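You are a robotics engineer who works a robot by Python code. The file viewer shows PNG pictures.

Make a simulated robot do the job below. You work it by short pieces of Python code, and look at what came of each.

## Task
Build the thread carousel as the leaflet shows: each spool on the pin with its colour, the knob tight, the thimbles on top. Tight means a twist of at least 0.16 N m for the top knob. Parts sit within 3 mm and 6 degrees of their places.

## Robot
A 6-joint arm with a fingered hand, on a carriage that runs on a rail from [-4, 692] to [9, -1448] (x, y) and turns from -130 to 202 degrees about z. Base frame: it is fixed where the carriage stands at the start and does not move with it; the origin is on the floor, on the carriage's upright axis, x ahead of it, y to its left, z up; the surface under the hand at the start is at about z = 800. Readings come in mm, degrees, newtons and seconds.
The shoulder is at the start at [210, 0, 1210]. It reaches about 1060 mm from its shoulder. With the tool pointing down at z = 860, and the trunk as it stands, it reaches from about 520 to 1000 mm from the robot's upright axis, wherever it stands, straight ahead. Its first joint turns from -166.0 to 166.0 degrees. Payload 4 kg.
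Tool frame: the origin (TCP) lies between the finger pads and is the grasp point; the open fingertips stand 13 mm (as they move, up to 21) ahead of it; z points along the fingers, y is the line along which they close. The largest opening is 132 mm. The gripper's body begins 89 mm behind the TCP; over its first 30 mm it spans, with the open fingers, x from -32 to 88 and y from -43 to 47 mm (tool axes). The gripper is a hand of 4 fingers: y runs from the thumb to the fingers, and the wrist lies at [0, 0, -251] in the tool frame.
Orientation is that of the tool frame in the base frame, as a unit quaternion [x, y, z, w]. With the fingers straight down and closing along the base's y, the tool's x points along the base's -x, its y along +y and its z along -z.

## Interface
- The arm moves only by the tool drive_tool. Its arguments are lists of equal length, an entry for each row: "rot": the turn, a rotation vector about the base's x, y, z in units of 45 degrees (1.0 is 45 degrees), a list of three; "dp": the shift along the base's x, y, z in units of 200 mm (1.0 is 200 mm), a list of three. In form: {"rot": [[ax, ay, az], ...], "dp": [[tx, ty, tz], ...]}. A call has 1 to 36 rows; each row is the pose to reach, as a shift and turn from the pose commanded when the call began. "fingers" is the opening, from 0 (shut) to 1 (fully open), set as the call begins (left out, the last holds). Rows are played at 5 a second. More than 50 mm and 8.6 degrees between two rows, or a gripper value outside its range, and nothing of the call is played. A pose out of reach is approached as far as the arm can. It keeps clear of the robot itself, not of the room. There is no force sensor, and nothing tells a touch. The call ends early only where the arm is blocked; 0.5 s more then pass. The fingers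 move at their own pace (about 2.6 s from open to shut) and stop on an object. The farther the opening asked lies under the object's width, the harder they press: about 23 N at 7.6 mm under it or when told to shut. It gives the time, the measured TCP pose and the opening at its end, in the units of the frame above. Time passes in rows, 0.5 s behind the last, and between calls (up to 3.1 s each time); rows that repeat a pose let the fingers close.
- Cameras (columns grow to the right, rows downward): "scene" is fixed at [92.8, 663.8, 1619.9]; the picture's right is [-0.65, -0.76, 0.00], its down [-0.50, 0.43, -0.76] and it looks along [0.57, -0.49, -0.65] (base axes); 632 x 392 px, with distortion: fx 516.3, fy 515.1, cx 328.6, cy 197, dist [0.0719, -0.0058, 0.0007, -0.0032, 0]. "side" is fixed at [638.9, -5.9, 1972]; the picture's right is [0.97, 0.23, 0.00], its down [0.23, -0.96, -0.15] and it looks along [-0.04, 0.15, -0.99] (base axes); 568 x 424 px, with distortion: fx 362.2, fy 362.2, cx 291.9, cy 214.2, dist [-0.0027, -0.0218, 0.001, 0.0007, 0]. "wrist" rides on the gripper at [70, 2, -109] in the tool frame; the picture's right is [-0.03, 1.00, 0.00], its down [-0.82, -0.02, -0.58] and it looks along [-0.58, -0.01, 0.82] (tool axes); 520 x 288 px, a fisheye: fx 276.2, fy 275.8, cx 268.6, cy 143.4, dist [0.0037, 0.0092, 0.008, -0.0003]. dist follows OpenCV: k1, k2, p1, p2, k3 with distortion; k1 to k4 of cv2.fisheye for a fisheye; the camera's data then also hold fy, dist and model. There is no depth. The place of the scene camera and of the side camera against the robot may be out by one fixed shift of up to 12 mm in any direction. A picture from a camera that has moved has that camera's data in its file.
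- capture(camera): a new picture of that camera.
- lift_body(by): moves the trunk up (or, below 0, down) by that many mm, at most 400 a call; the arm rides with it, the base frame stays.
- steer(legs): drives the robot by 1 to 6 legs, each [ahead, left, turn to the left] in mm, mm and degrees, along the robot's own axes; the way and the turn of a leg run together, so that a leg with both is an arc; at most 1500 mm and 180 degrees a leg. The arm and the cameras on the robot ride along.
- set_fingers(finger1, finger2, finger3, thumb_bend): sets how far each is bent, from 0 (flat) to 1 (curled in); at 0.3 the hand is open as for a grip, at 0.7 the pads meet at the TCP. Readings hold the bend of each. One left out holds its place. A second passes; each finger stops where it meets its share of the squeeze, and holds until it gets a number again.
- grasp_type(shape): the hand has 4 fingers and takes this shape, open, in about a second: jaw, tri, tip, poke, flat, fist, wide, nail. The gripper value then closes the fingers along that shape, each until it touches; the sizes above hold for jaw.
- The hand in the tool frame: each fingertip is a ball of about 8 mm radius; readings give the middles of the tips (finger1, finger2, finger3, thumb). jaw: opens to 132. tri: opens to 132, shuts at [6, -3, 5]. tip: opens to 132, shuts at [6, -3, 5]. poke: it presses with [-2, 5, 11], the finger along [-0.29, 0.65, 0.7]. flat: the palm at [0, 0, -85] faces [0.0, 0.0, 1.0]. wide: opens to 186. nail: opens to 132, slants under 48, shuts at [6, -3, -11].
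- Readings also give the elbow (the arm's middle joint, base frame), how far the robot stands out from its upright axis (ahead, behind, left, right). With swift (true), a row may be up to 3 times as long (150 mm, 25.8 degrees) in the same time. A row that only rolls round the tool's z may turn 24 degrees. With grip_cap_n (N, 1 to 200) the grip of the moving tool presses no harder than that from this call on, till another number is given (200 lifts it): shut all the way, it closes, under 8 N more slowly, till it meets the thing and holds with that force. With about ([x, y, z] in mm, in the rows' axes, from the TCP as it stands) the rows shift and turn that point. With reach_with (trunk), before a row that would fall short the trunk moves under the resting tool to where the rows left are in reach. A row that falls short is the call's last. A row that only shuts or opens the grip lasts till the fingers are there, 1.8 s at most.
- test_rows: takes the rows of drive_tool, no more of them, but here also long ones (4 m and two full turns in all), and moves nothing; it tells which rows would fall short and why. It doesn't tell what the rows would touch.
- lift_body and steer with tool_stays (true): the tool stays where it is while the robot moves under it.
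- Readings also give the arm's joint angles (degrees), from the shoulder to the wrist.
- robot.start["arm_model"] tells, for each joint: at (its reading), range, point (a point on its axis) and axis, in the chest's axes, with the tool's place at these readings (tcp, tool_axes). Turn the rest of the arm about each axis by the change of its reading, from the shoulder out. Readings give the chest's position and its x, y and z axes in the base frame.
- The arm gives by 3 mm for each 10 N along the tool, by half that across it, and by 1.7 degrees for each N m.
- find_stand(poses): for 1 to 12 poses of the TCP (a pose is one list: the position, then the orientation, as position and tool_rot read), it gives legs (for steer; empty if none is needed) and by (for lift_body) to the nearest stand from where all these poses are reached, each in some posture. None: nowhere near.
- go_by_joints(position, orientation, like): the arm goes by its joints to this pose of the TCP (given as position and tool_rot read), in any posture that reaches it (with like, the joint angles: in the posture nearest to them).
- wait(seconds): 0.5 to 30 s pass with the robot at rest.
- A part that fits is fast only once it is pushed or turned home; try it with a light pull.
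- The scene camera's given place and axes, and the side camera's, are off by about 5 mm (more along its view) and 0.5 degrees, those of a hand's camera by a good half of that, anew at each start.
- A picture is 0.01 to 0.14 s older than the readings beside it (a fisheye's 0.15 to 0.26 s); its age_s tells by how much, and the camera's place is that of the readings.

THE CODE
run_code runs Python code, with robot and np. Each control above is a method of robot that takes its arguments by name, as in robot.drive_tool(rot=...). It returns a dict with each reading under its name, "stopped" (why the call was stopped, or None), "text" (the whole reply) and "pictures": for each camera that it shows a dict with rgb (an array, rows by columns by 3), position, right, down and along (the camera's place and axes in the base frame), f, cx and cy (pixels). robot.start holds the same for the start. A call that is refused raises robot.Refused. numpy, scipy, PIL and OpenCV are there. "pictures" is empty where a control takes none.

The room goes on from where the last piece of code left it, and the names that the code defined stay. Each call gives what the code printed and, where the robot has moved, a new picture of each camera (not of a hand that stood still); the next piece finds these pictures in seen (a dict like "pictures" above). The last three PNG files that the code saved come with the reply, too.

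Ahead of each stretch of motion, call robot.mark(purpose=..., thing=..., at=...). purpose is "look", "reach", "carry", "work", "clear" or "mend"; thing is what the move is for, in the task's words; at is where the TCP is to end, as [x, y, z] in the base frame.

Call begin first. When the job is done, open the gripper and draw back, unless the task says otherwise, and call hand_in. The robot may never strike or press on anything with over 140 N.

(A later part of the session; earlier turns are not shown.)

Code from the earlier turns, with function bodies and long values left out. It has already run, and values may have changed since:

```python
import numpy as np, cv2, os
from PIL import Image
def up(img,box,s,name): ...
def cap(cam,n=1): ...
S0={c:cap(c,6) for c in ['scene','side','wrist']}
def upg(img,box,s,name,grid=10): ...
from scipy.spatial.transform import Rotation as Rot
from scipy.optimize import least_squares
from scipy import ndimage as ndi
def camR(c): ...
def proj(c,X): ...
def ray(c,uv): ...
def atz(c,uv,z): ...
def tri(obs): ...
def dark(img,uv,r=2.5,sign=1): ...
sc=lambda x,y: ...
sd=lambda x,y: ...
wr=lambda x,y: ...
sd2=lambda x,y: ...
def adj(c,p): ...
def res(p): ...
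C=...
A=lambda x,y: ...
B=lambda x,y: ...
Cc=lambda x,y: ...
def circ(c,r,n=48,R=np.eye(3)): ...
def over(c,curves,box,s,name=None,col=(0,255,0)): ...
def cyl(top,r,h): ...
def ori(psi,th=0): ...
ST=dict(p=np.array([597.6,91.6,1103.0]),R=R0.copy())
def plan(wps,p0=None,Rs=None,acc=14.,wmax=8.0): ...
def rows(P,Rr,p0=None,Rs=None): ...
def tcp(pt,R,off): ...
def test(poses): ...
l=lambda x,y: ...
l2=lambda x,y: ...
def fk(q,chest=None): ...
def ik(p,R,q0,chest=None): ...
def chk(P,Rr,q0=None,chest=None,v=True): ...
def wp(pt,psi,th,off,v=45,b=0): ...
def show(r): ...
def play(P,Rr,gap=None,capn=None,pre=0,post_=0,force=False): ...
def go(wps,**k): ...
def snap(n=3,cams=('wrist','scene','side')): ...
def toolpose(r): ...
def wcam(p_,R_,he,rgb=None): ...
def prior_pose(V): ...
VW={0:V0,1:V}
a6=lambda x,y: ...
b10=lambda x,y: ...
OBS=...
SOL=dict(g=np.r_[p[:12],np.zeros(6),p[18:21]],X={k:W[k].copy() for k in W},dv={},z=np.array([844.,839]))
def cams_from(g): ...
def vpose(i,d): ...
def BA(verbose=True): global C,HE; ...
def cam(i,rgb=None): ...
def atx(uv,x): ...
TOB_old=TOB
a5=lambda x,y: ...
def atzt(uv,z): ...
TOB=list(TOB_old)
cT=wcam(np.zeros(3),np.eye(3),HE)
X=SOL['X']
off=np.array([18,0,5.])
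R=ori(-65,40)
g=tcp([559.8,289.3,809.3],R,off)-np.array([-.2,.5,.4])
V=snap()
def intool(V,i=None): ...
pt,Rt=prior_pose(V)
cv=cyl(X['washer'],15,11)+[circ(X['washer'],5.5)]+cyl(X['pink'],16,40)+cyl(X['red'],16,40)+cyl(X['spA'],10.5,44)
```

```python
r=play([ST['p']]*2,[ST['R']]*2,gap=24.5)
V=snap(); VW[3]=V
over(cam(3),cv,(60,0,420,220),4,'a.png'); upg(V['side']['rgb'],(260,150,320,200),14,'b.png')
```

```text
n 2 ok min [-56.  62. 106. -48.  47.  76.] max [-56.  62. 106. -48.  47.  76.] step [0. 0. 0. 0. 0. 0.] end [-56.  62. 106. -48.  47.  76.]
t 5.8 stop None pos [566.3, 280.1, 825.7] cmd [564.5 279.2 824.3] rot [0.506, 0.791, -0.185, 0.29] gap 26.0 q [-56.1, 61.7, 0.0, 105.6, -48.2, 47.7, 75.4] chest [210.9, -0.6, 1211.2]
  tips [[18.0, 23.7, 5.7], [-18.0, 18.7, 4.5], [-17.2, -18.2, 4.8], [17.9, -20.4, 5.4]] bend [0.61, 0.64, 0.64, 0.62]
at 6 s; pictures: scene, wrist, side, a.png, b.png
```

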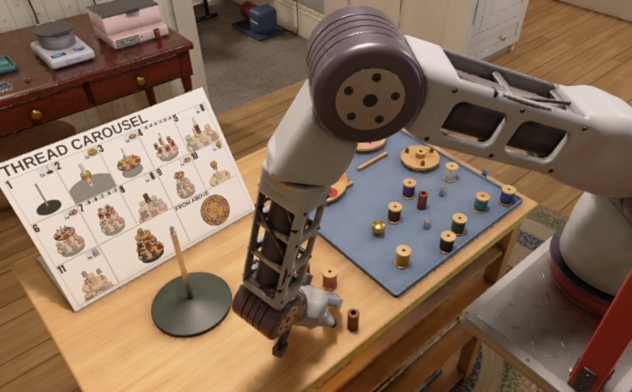

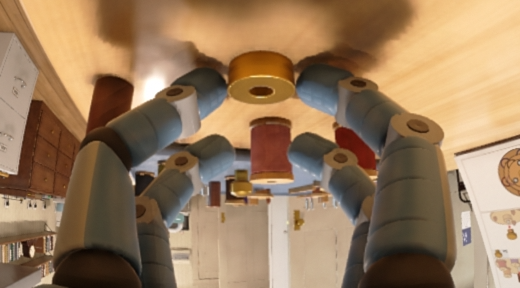

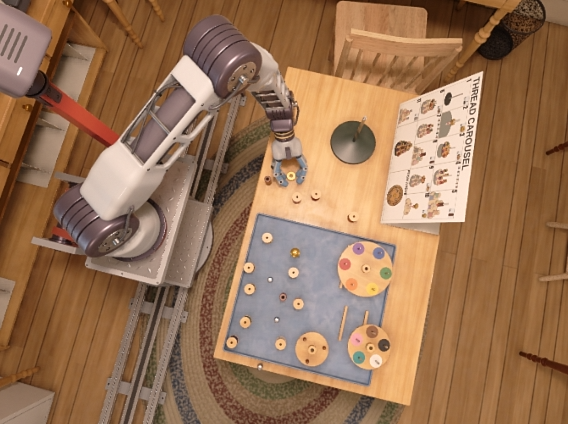

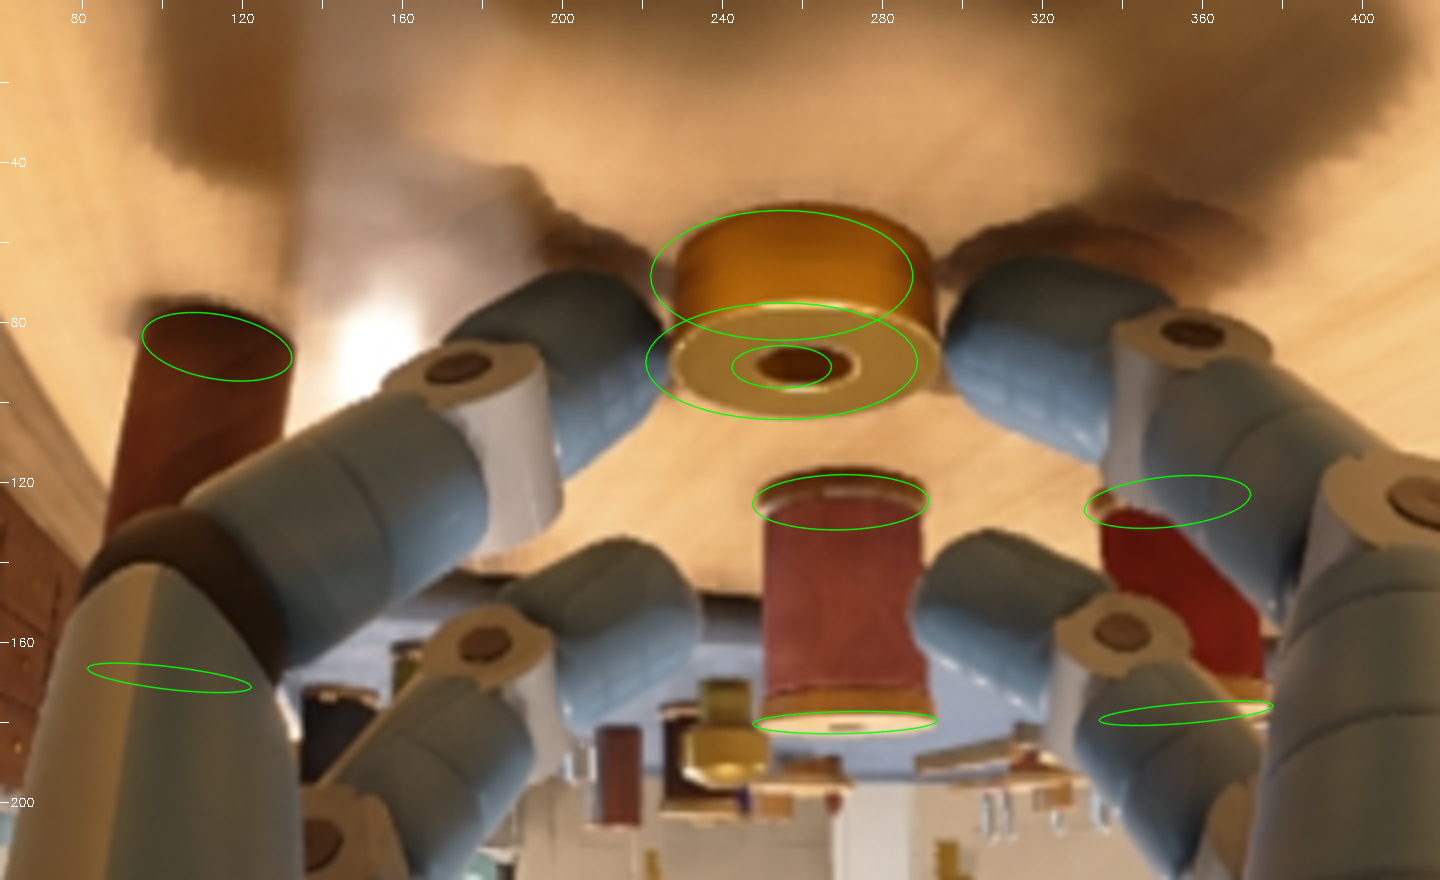

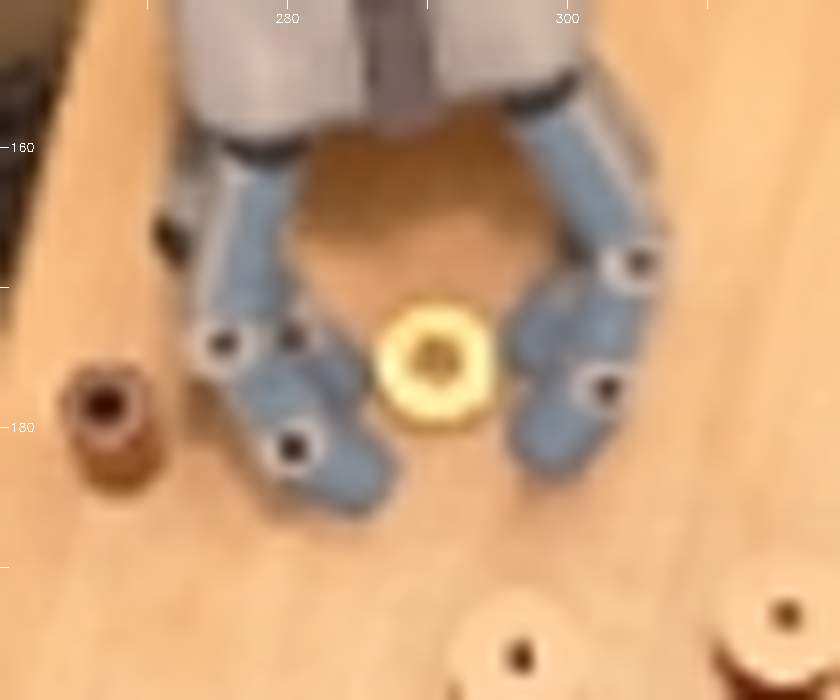

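```python
pt_top,e=tri([(C['scene'],A(318,128)),(C['side'],sd2(837,143))]); print(pt_top,e)
pt_ft,e=tri([(C['scene'],A(502,828)),(C['side'],sd2(750,324))]); print(pt_ft,e)
post=(pt_top[:2]+pt_ft[:2])/2
off=np.array([18,1,5.])
tg=wp([*post,1036],-65,40,off,30)
robot.mark(purpose='carry',thing='washer',at=tcp([*post,831],ori(-65,40),off).round().tolist())
r=go([wp([560,289.5,900],-65,40,off,35,60),wp([650,372,1045],-65,40,off,45,70),tg])
V=snap(); VW[4]=V
cv=[circ([*post,809],72),circ([*post,800],72),circ([*post,822],5),circ([*post,997],5),circ([*post,1008],3)]
over(cam(4),cv,(140,0,380,160),6,'a.png'); over(V['scene'],cv,(100,150,260,345),6,'b.png'); over(V['side'],cv,(320,70,400,170),12,'c.png')
```

```text
[ 736.53  452.45 1009.76] [ 0.42  0.14  0.58 -0.46]
[736.89 454.14 822.07] [ 0.15  0.05  0.22 -0.16]
n 13 ok min [-56.  46.  54. -48.  48.  37.] max [-52.  62. 109. -35.  86.  75.] step [1. 4. 9. 2. 5. 5.] end [-52.  62.  54. -35.  86.  37.]
t 8.9 stop None pos [740.5, 442.8, 1051.0] cmd [ 740.3  443.3 1051.4] rot [0.505, 0.792, -0.185, 0.289] gap 23.0 q [-51.9, 62.1, 0.0, 54.2, -35.1, 85.7, 36.7] chest [210.9, -0.6, 1211.3]
  tips [[17.8, 20.9, 5.1], [-17.5, 20.2, 6.4], [-18.1, -20.9, 5.4], [17.9, -20.4, 5.4]] bend [0.62, 0.63, 0.63, 0.63]
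at 9 s; pictures: scene, wrist, side, a.png, b.png, c.png
```

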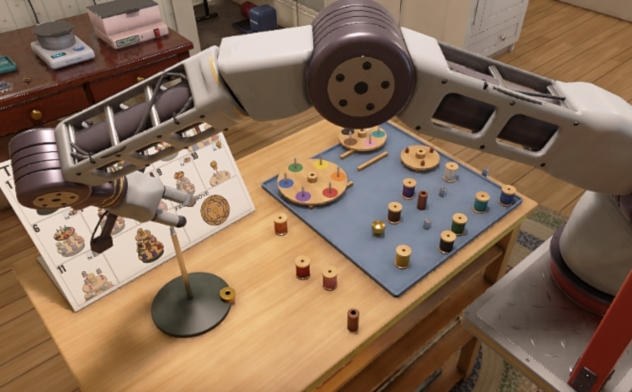

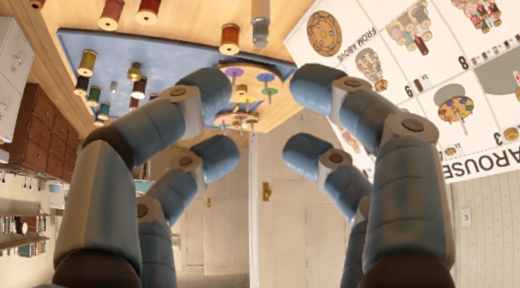

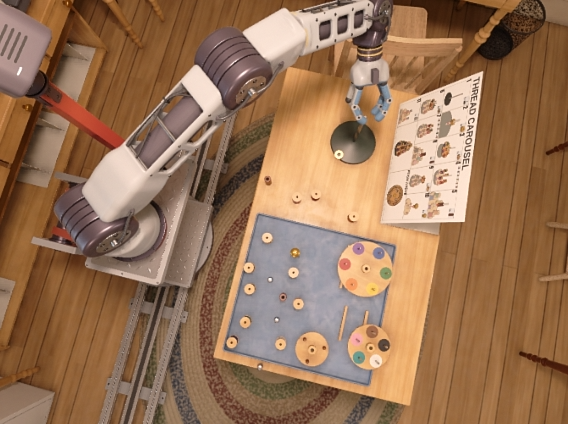

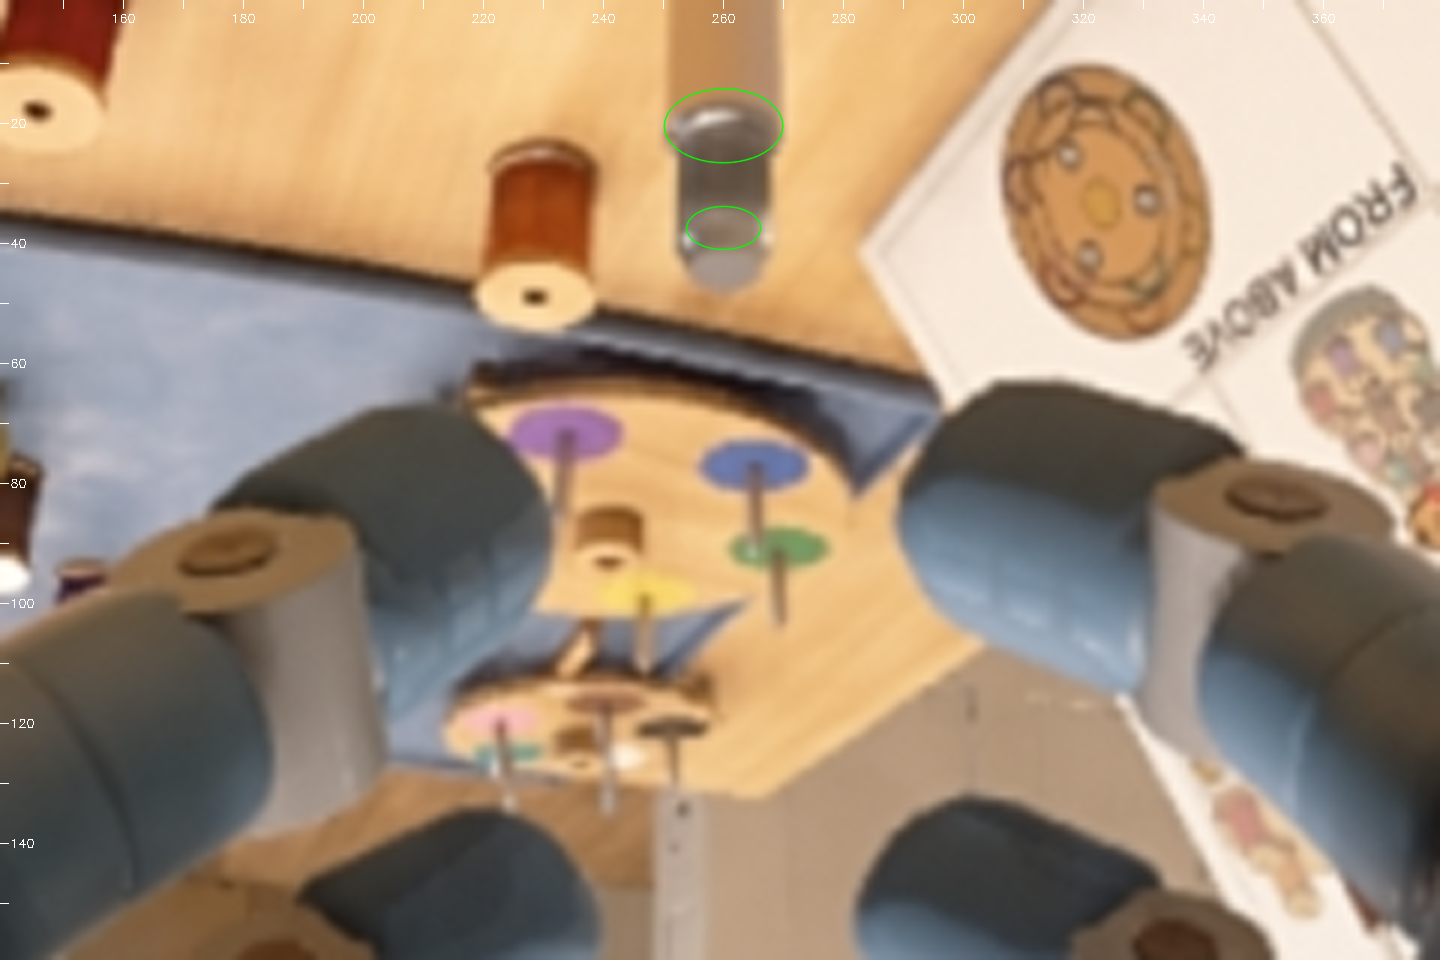

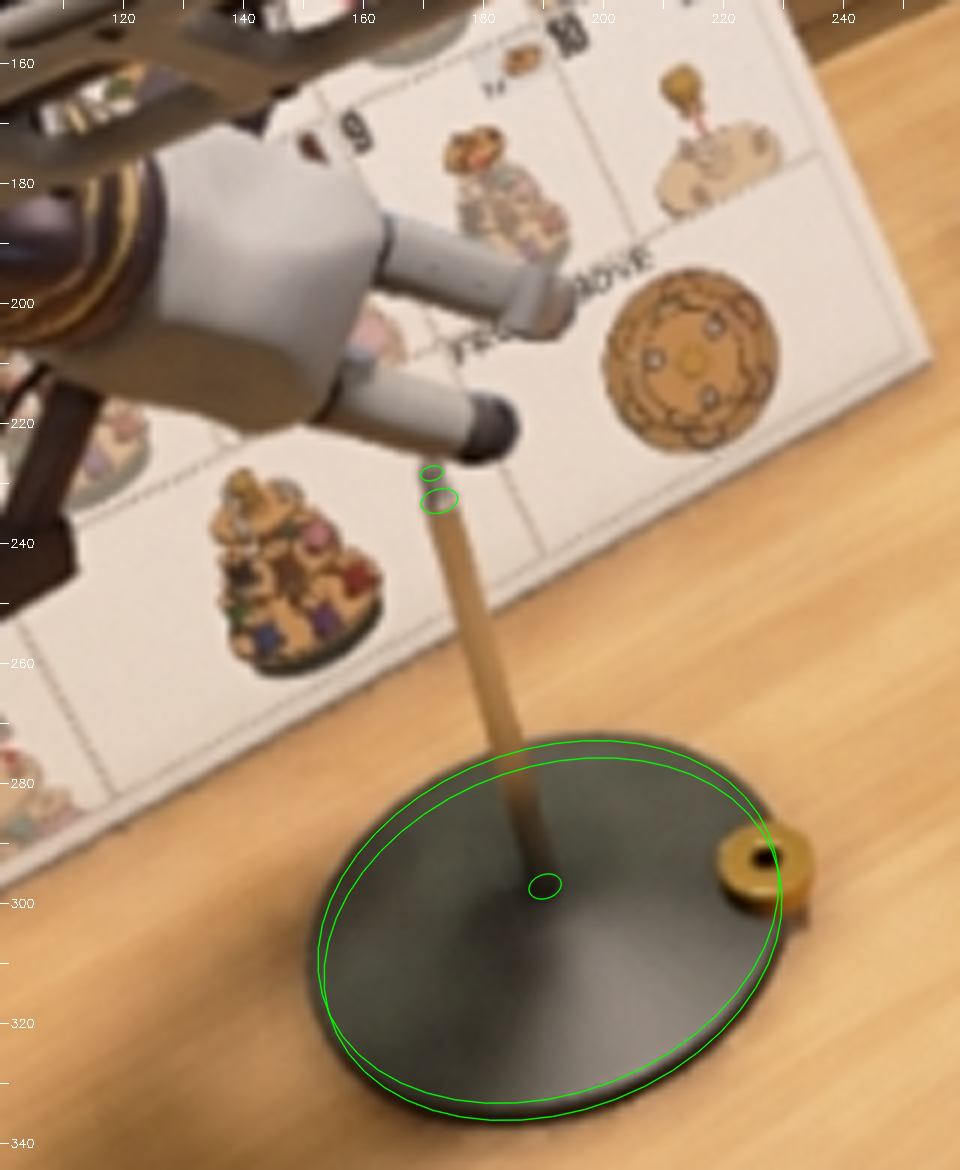

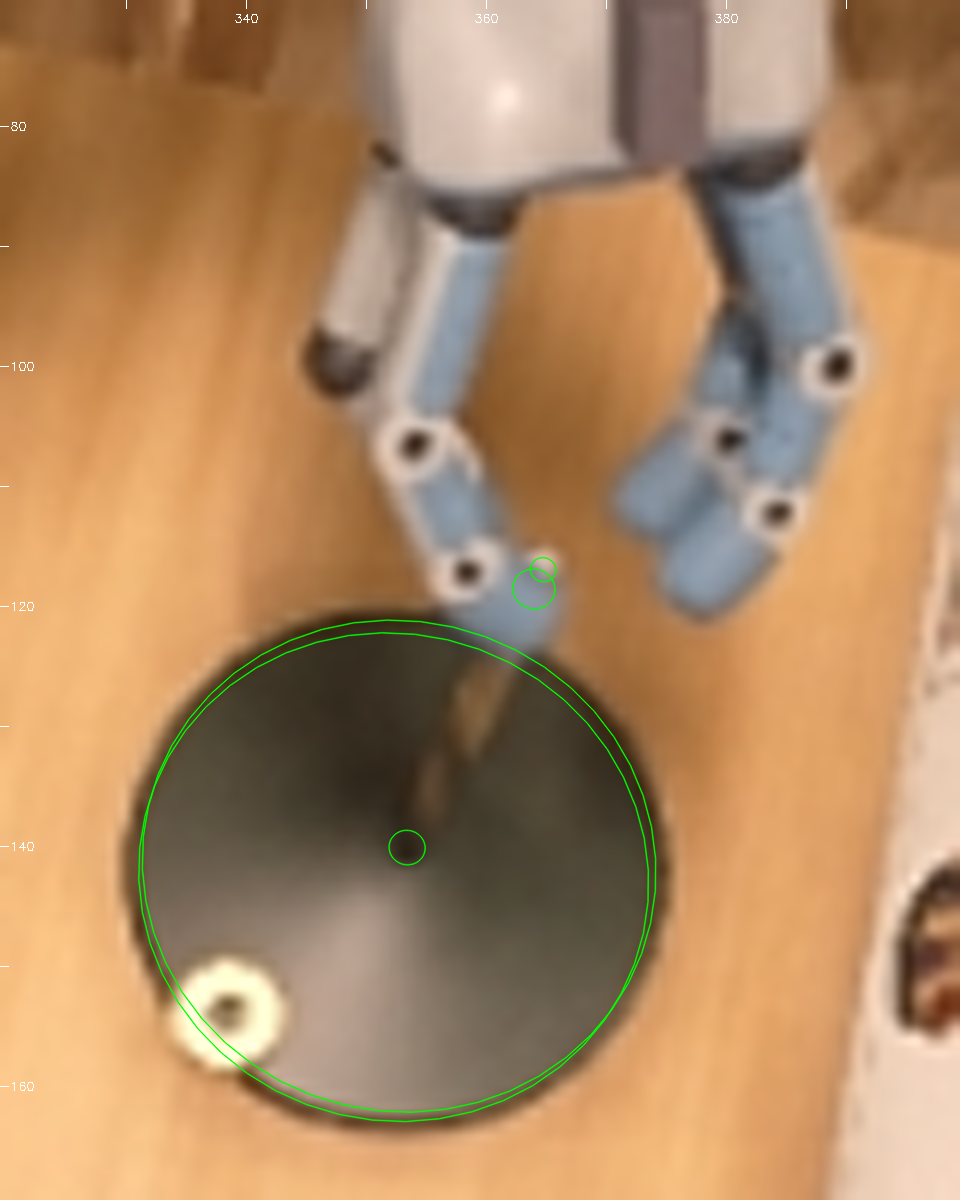

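```python
def nobs(i,name,uv,sg=.25,r=None):
    img=VW[i]['wrist']['rgb']
    uv=np.array(uv,float) if r is None else dark(img,uv,r)
    OBS.append((i,name,uv,sg)); return uv
c6=lambda x,y:(140+(x+.5)/6-.5,(y+.5)/6-.5)
c4=lambda x,y:(60+(x+.5)/4-.5,(y+.5)/4-.5)
nobs(2,'washer',c4(797,366),.3); nobs(2,'pink',c4(851,720),.3)
nobs(4,'red',c6(37,110),.2,3.5); nobs(4,'orange',c6(535,297),.2,3.2); nobs(4,'T1',c6(608,563),.3); nobs(4,'T2',c6(578,759),.6)
print(proj(cam(4),X['pink']),proj(cam(4),X['yellow']))
nobs(4,'pink',proj(cam(4),X['pink'])[0],.25,3.2); nobs(4,'yellow',proj(cam(4),X['yellow'])[0],.3,2.3)
OBS.append(('scene','T2',dark(VW[4]['scene']['rgb'],proj(C['scene'],X['T2']+[1,3,-2])[0],2.3),.2))
nobs(4,'ptop',c6(724,265),.4); OBS+=[('scene','ptop',np.array(A(318,124)),.3),('side','ptop',np.array(sd2(839,141)),.4)]
BA()
X=SOL['X']
for k,x in X.items(): print(k,x)
V=VW[4]
ws=dark(V['scene']['rgb'],(100+765/6,150+858/6),2.8); wd=dark(V['side']['rgb'],(320+228/12-.5,70+1011/12-.5),2.3)
w2,e=tri([(C['scene'],ws),(C['side'],wd)]); print(w2,e)
# fit base rim
def edgefit(c,curvefun,x0,sign=None,half=2.5,it=3,chan=None,mask=None):
    g=c['rgb'].astype(float); g=g.mean(2) if chan is None else g@np.array(chan)
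    x=np.array(x0,float)
    for _ in range(it):
        Pn=curvefun(x); uv=proj(c,Pn); T=np.gradient(uv,axis=0); N=np.c_[T[:,1],-T[:,0]]; N/=np.linalg.norm(N,axis=1)[:,None]
        ss=np.arange(-half,half+.01,.25); pts=uv[:,None]+ss[None,:,None]*N[:,None]
        pr=ndi.map_coordinates(g,[pts[...,1],pts[...,0]],order=3,mode='nearest'); d=np.abs(np.gradient(pr,axis=1))
        w=np.clip(d-.5*d.max(1,keepdims=True),0,None); o=(w*ss).sum(1)/(w.sum(1)+1e-9); tg=uv+o[:,None]*N
        yield_=(tg,N,d.max(1))
        s=least_squares(lambda x:((proj(c,curvefun(x))-tg)*N).sum(1),x,loss='soft_l1',f_scale=.3); x=s.x
    return x,np.std(s.fun),yield_
for zz in [803,806,809]:
    print(zz,edgefit(dict(C['side'],rgb=S0['side']['rgb']),lambda x:circ([x[0],x[1],zz],x[2],90),[*post,75])[:2],edgefit(dict(C['scene'],rgb=S0['scene']['rgb']),lambda x:circ([x[0],x[1],zz],x[2],90),[*post,75])[:2])
upg(V['wrist']['rgb'],(300,0,520,190),7,'a.png')
over(dict(C['scene'],rgb=V['scene']['rgb']),[circ(w2,15)],(200,270,250,320),20,'b.png')
```

```text
[[107.22  23.21]] [[84.94 71.24]]
cost 43.4907589425639 n 189 HE [-0.89  4.32 -0.19 -0.17 -0.08 -0.05] sd [0.6  0.32 1.37 0.1  0.1  0.11] z [846.24 841.06] [1.08 1.  ] t [  9.53  44.74 -13.79  52.56 -46.43]
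g [-1.02  1.06  2.43  0.03  0.21 -0.21 -0.75 -0.46 -0.03 -0.13 -0.21  0.09 -0.89  4.32 -0.19 -0.17 -0.08 -0.05 -4.2   1.34  5.74]
 view 0 [ 0.06 -0.2  -0.17 -0.02  0.04 -0.04] vs cmd [ 0.41 -0.34  0.01]
 view 1 [ 0.16  0.08  0.19 -0.06 -0.01 -0.01] vs cmd [-0.07  0.69  0.53]
 view 2 [-0.13  0.03  0.14 -0.02  0.    0.03] vs cmd [-0.47  0.49  1.21]
 view 4 [-0.06  0.08 -0.19  0.04 -0.04  0.01] vs cmd [ 0.07 -0.6  -0.25]
  big side T2 [ 0.4 -0.1]
  big 4 T2 [0.07 4.33]
  big scene T2 [1.64 0.26]
orange [788.6  200.37 841.09]
red [655.91 242.8  841.1 ]
pink [598.71 218.95 840.99]
washer [560.01 289.32 811.15]
yellow [539.    69.16 846.29]
black [506.16 -33.71 846.2 ]
green [524.44 -95.95 846.25]
teal [ 536.94 -194.84  846.27]
blue [ 512.23 -261.35  846.24]
brown [643.59 -15.54 846.23]
purple [ 680.48 -104.24  846.25]
white [ 656.1  -231.55  846.21]
spB [630.05 -95.4  850.2 ]
T1 [860.6   48.99 840.94]
T3 [ 752.9 -226.7  840.5]
spA [493.   253.25 845.21]
T2 [ 921.68 -177.16  851.04]
ptop [ 737.06  452.7  1010.92]
[699.01 394.66 823.31] [ 0.02  0.01  0.03 -0.02]
803 (array([737.31, 454.3 ,  76.66]), np.float64(0.2074937478659267)) (array([739.76, 452.24,  77.26]), np.float64(0.37040147220833636))
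806 (array([737.04, 453.13,  76.46]), np.float64(0.20754767484965958)) (array([737.39, 453.01,  76.98]), np.float64(0.3705897499090496))
809 (array([736.78, 451.95,  76.27]), np.float64(0.20756970907798888)) (array([735.02, 453.79,  76.7 ]), np.float64(0.3705848152085714))
at 9 s; pictures: a.png, b.png
```

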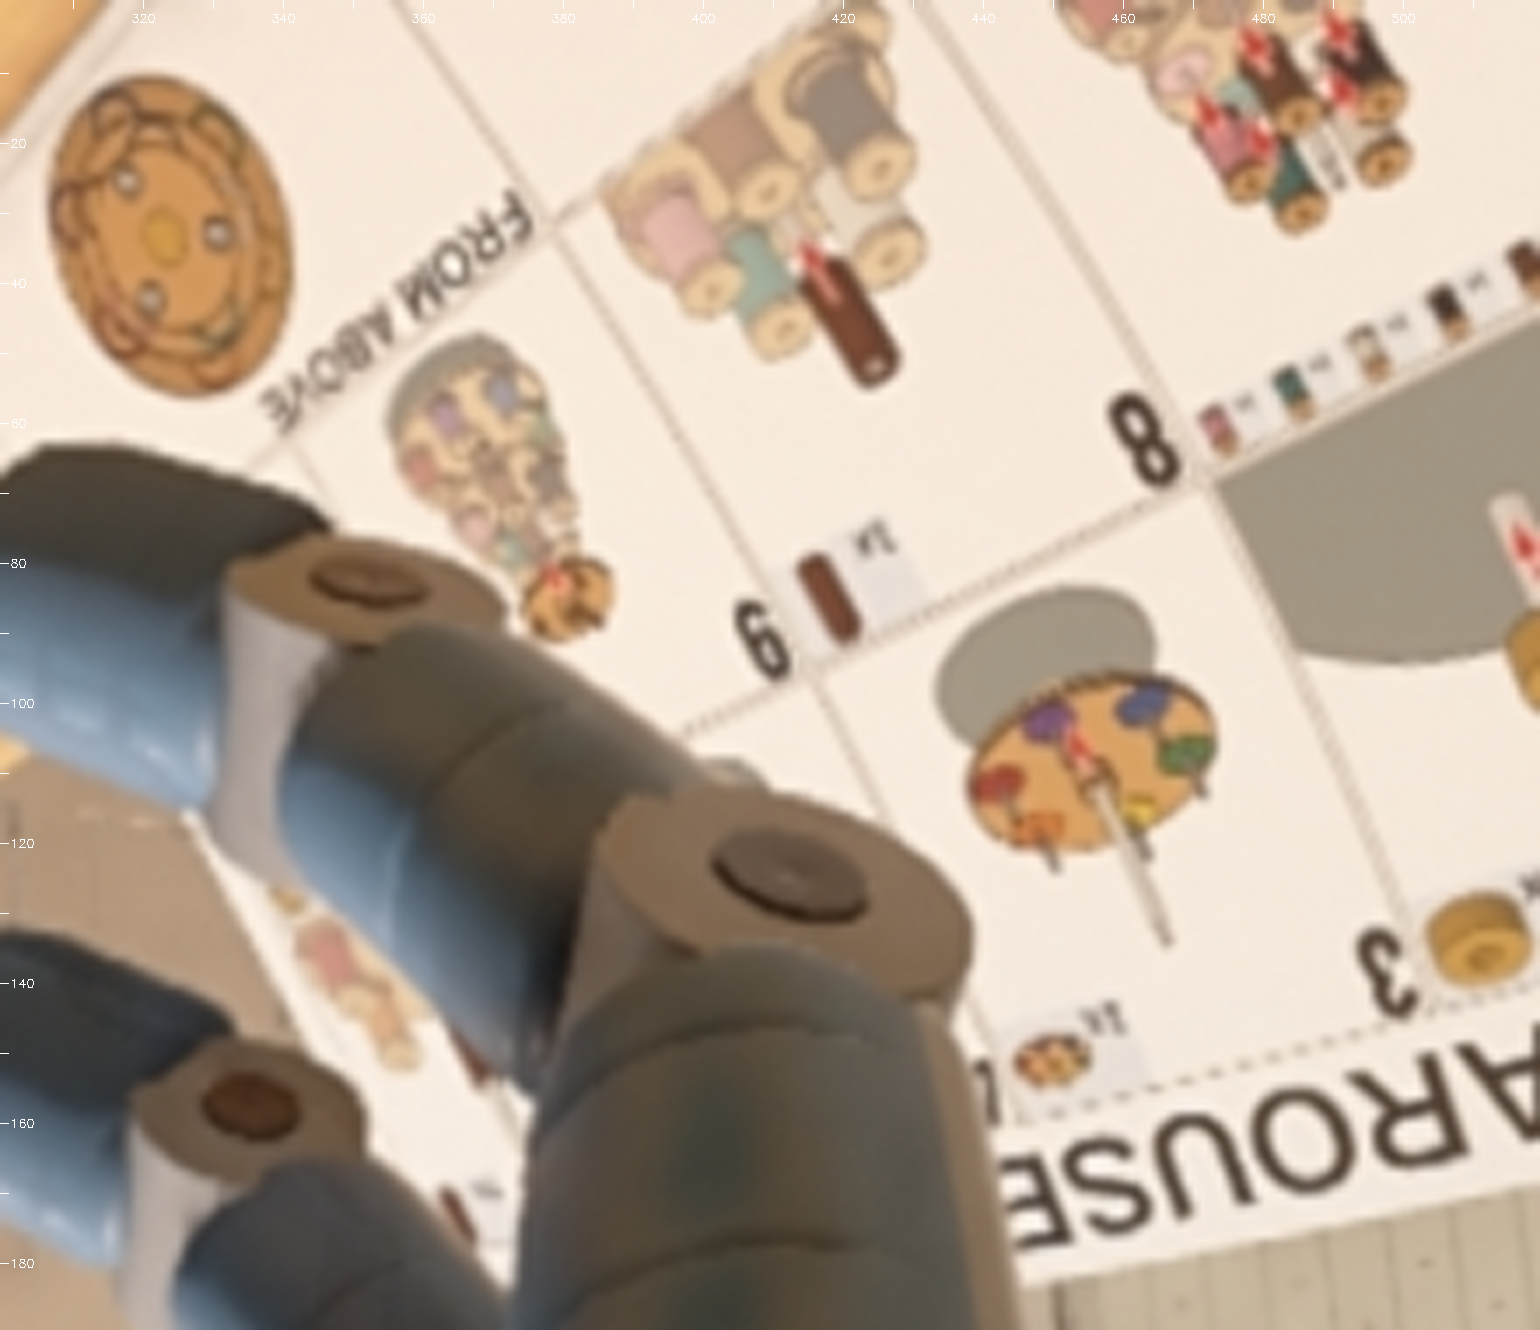

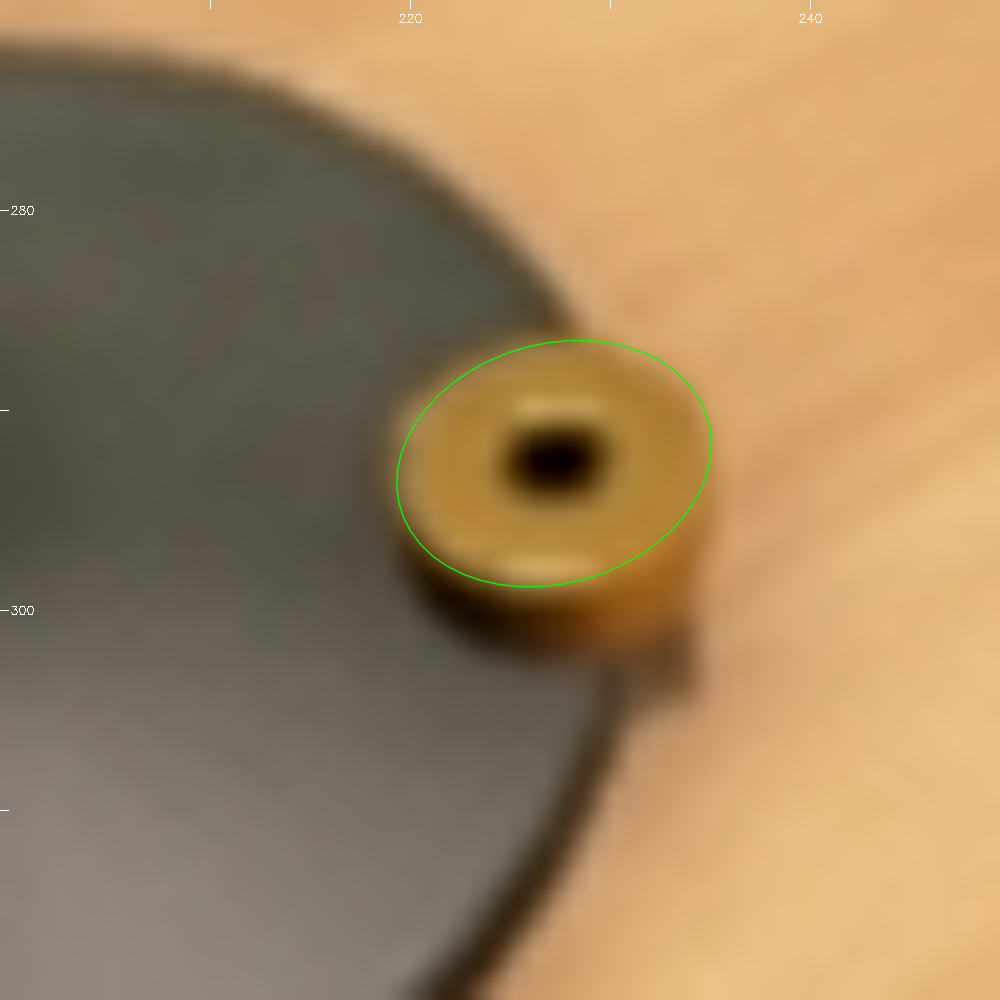

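```python
OBS=[o for o in OBS if not(o[1]=='T2' and o[0] in('scene',4))]; SOL['X']['T2']=np.array([921,-178,841.])
post=np.array([737.1,452.9])
u_=np.r_[w2[:2]-post,0]; u_/=np.linalg.norm(u_)
def lean(u,a): return Rot.from_rotvec(np.cross([0,0,1],u)*np.radians(a)).as_matrix()
R=lean(u_,8)@ori(30,0); nrm=-R[:,2]
robot.mark(purpose='mend',thing='washer',at=(w2+nrm*1).round().tolist())
r=go([(w2+nrm*235,ori(-5,14),45,50),(w2+nrm*120,R,45,40),(w2+nrm*38,R,30,0)],gap=32)
V=snap(); VW[5]=V
Rw=lean(u_,8)
cv=[circ(w2,15,R=Rw),circ(w2-nrm*12,15,R=Rw),circ(w2,5.5,R=Rw),circ([*post,811],75),circ([*post,822],5),circ([*post,900],5)]
over(cam(5),cv,(100,0,420,288),4,'a.png')
```

```text
n 18 ok min [-52.  34.  56. -35.  22. -89.] max [-38.  61. 103.   7.  84.  36.] step [ 2.  4.  8.  6.  7. 13.] end [-38.  55.  95.   7.  22. -89.]
t 13.0 stop None pos [697.0, 389.3, 861.4] cmd [696.1 390.2 860.9] rot [-0.259, 0.963, 0.047, 0.053] gap 31.5 q [-37.6, 55.3, 0.0, 95.5, 7.3, 21.7, -89.2] chest [210.9, -0.6, 1211.3]
  tips [[18.6, 24.3, 5.3], [-18.6, 24.4, 4.8], [-18.5, -23.6, 6.0], [17.3, -23.8, 4.5]] bend [0.6, 0.6, 0.6, 0.6]
at 13 s; pictures: scene, wrist, side, a.png
```

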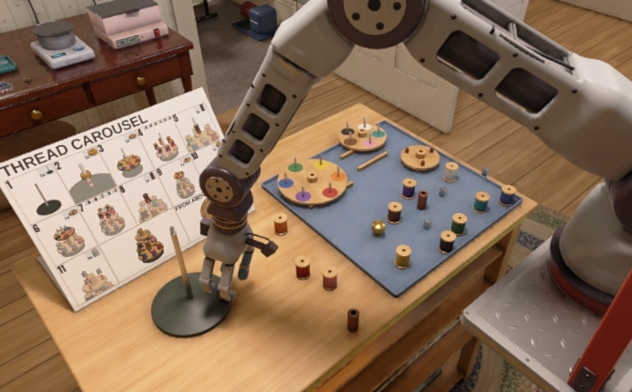

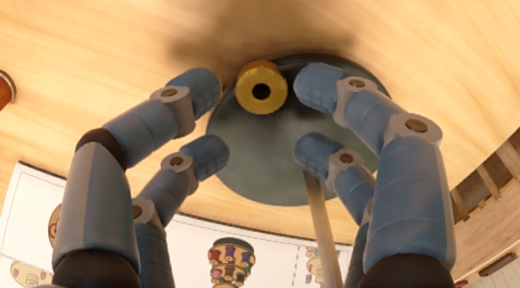

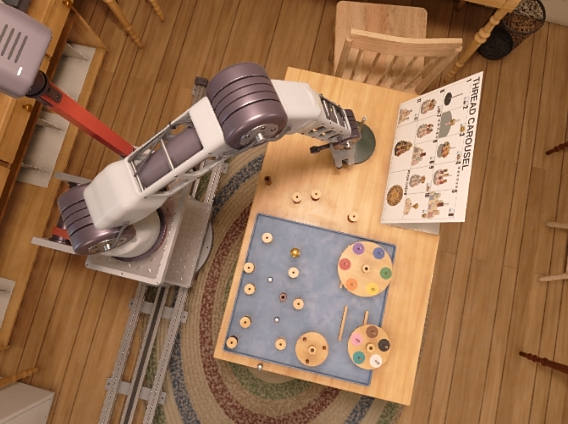

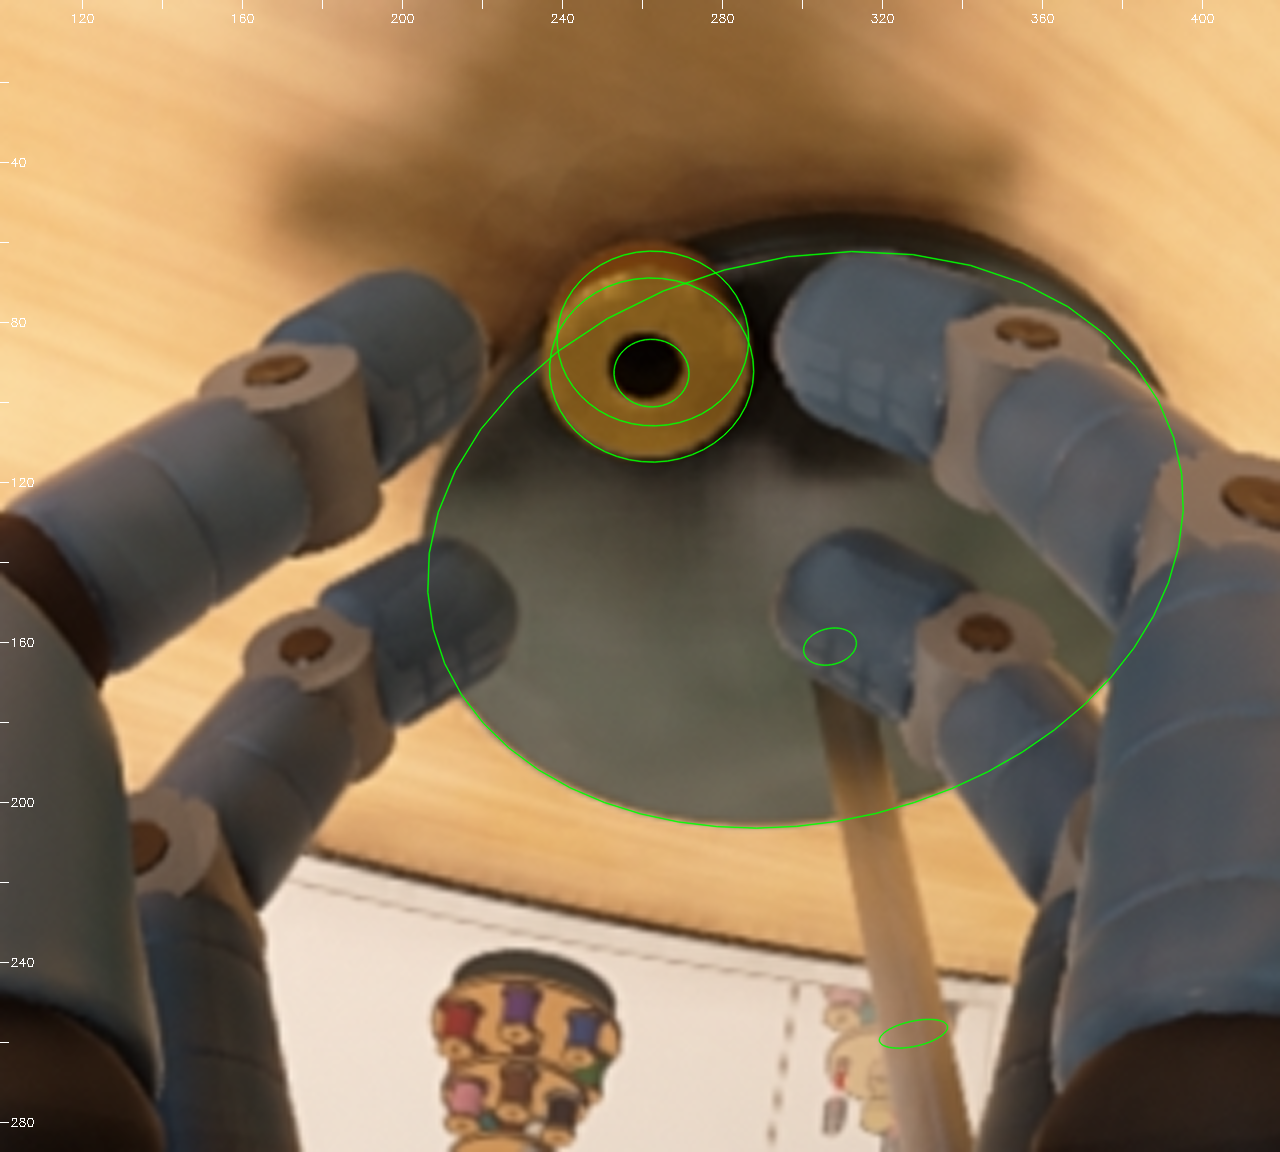

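```python
c5=lambda x,y:(100+(x+.5)/4-.5,(y+.5)/4-.5)
uvw=nobs(5,'w2',c5(646,367),.25,9); print(uvw)
OBS+=[('scene','w2',ws,.2),('side','w2',wd,.2)]
BA(False); X=SOL['X']; w2=X['w2']; print(w2, SOL['dv'][5])
ims=[];ims2=[]
for a in [0,4,8]:
    Rw=lean(u_,a); n_=Rw[:,2]
    cv=[circ(w2,14.8,R=Rw),circ(w2-n_*12,14.8,R=Rw),circ(w2,5.4,R=Rw)]
    ims.append(over(cam(5),cv,(230,55,294,120),8)); ims2.append(over(cam('scene',VW[4]['scene']['rgb']),cv,(214,281,240,307),20)[:,:512])
Image.fromarray(np.vstack([np.hstack(ims),np.hstack(ims2)])).save('a.png')
im=cv2.resize(V['wrist']['rgb'][40:130,215:330],None,fx=10,fy=10,interpolation=cv2.INTER_CUBIC); Image.fromarray((255*(im/255.)**.55).astype(np.uint8)).save('b.png')
```

```text
[260.8   90.96]
cost 15.607770093716681 n 195 HE [-1.19  4.32  0.54 -0.15 -0.07 -0.07] sd [0.57 0.29 1.05 0.09 0.1  0.1 ] z [846.34 840.74] [0.96 0.86] t [  9.23  44.75 -13.01  52.51 -45.4 ]
[699.09 393.87 822.43] [ 0.27  0.3   0.24  0.01 -0.01 -0.  ]
at 13 s; pictures: a.png, b.png
```

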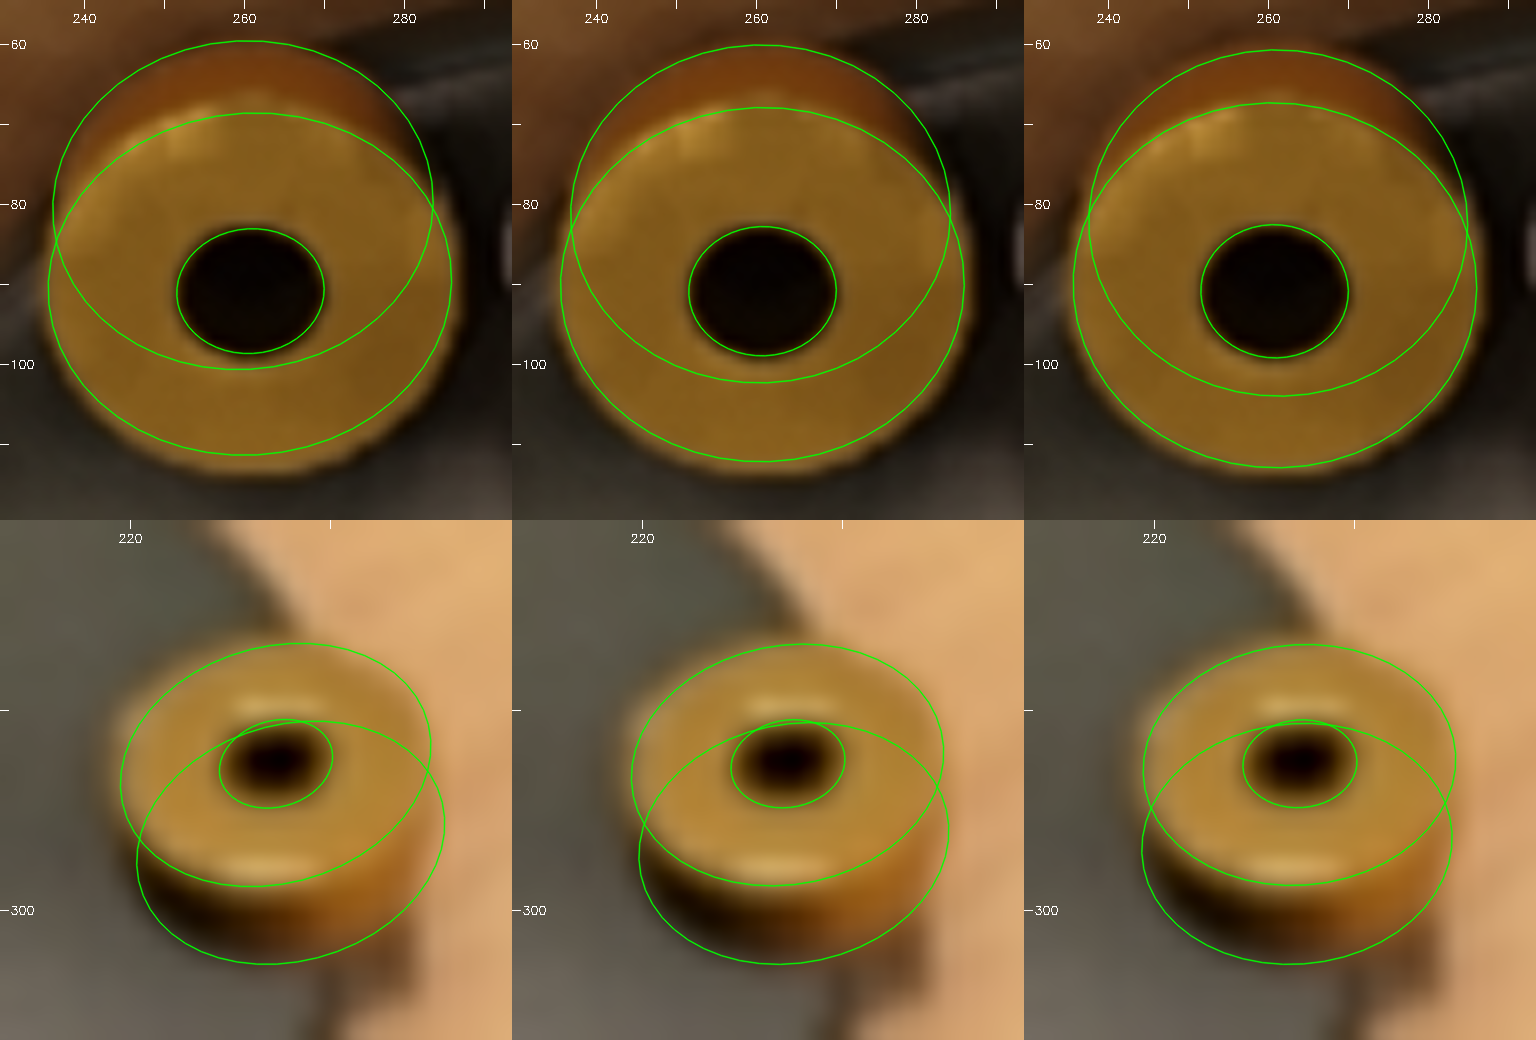

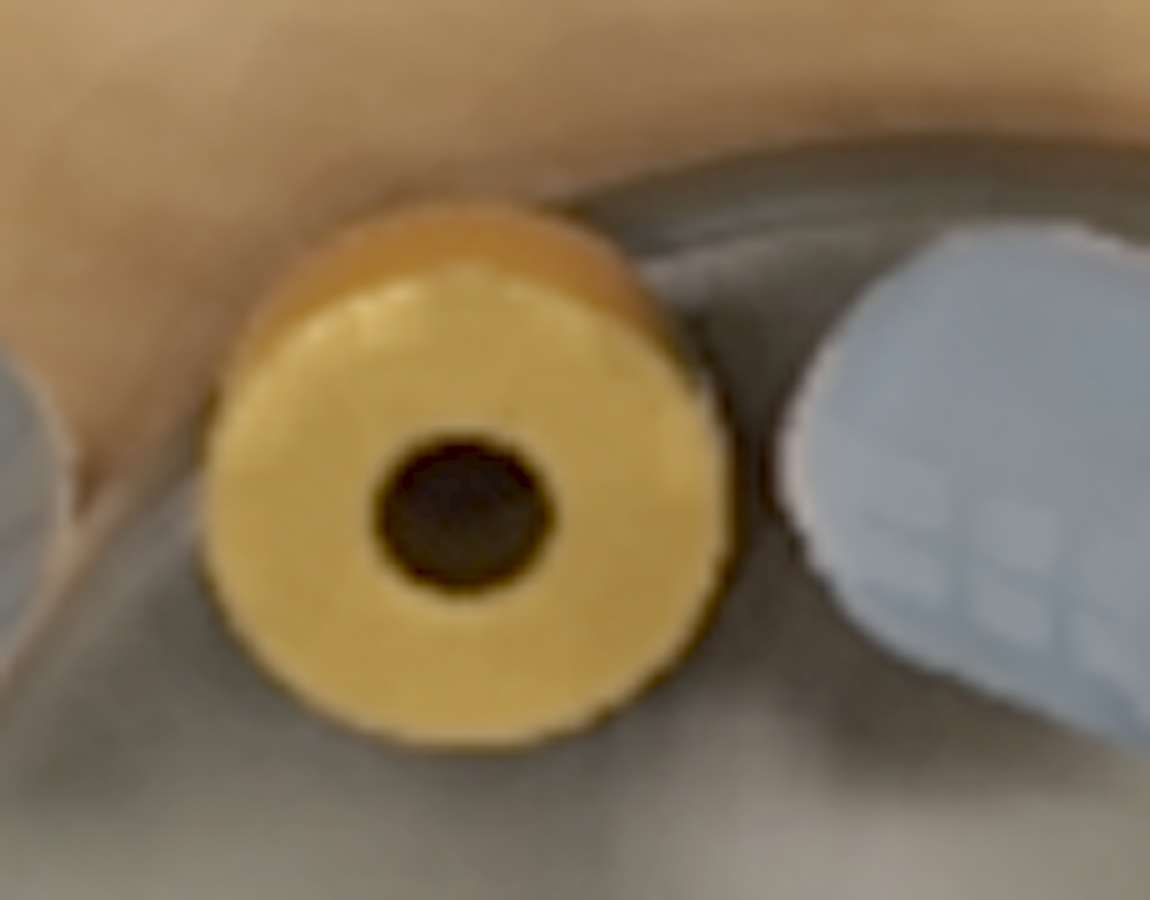

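```python
R=ST['R'].copy(); nrm=-R[:,2]
d5=vpose(5,SOL['dv'][5])[0]-VW[5]['cmd'][0]; print(d5)
g=w2+nrm*0.8-d5
robot.mark(purpose='mend',thing='washer',at=g.round().tolist())
go([(g+nrm*8,R,20,0),(g,R,5,0)])
Va=snap(2,('wrist',)); VW[6]=Va
play([ST['p']]*3,[R]*3,gap=0,capn=10)
Vb=snap(2,('wrist',))
go([(g+nrm*25,R,8,0)])
Vc=snap(2)
Image.fromarray(np.vstack([cv2.resize(v['wrist']['rgb'][50:190,150:370],None,fx=4,fy=4,interpolation=cv2.INTER_CUBIC) for v in (Va,Vb,Vc)])).save('a.png')
```

```text
[ 0.7  -0.58  1.32]
n 5 ok min [-38.  56.  93.   7.  20. -89.] max [-38.  60.  95.   8.  21. -89.] step [0. 2. 1. 0. 1. 0.] end [-38.  60.  93.   8.  20. -89.]
t 14.2 stop None pos [698.2, 393.8, 825.7] cmd [698.3 394.4 821.9] rot [-0.258, 0.963, 0.047, 0.053] gap 32.3 q [-37.9, 59.6, 0.0, 93.3, 7.9, 19.5, -89.5] chest [210.6, -0.8, 1211.4]
  tips [[18.6, 24.3, 5.3], [-18.6, 24.4, 4.8], [-17.9, -23.9, 5.4], [17.3, -23.8, 4.5]] bend [0.6, 0.6, 0.6, 0.6]
n 3 ok min [-38.  60.  93.   8.  20. -89.] max [-38.  60.  93.   8.  20. -89.] step [0. 0. 0. 0. 0. 0.] end [-38.  60.  93.   8.  20. -89.]
t 16.2 stop None pos [697.1, 396.4, 826.4] cmd [698.3 394.4 821.9] rot [-0.26, 0.963, 0.05, 0.056] gap 0.0 q [-38.0, 59.5, 0.0, 93.4, 8.4, 19.2, -89.9] chest [210.5, -0.5, 1211.3]
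  tips [[17.8, 7.1, 7.5], [-17.8, 11.1, 5.1], [-18.1, -15.0, 5.3], [19.3, -6.2, 6.0]] bend [0.7, 0.68, 0.66, 0.7]
n 4 ok min [-38.  57.  93.   7.  20. -89.] max [-38.  59.  95.   8.  21. -89.] step [0. 1. 1. 1. 1. 1.] end [-38.  57.  95.   7.  21. -89.]
t 17.4 stop None pos [694.4, 391.2, 846.3] cmd [696.4 391.4 846.7] rot [-0.26, 0.963, 0.047, 0.053] gap 0.0 q [-37.7, 56.9, 0.0, 95.0, 7.6, 20.6, -89.4] chest [210.9, -0.6, 1211.2]
  tips [[17.4, 2.6, 5.9], [-17.8, 3.1, 2.3], [-18.1, -10.5, 3.6], [19.8, -3.9, 4.8]] bend [0.72, 0.72, 0.69, 0.7]
at 17 s; pictures: scene, wrist, side, a.png
```

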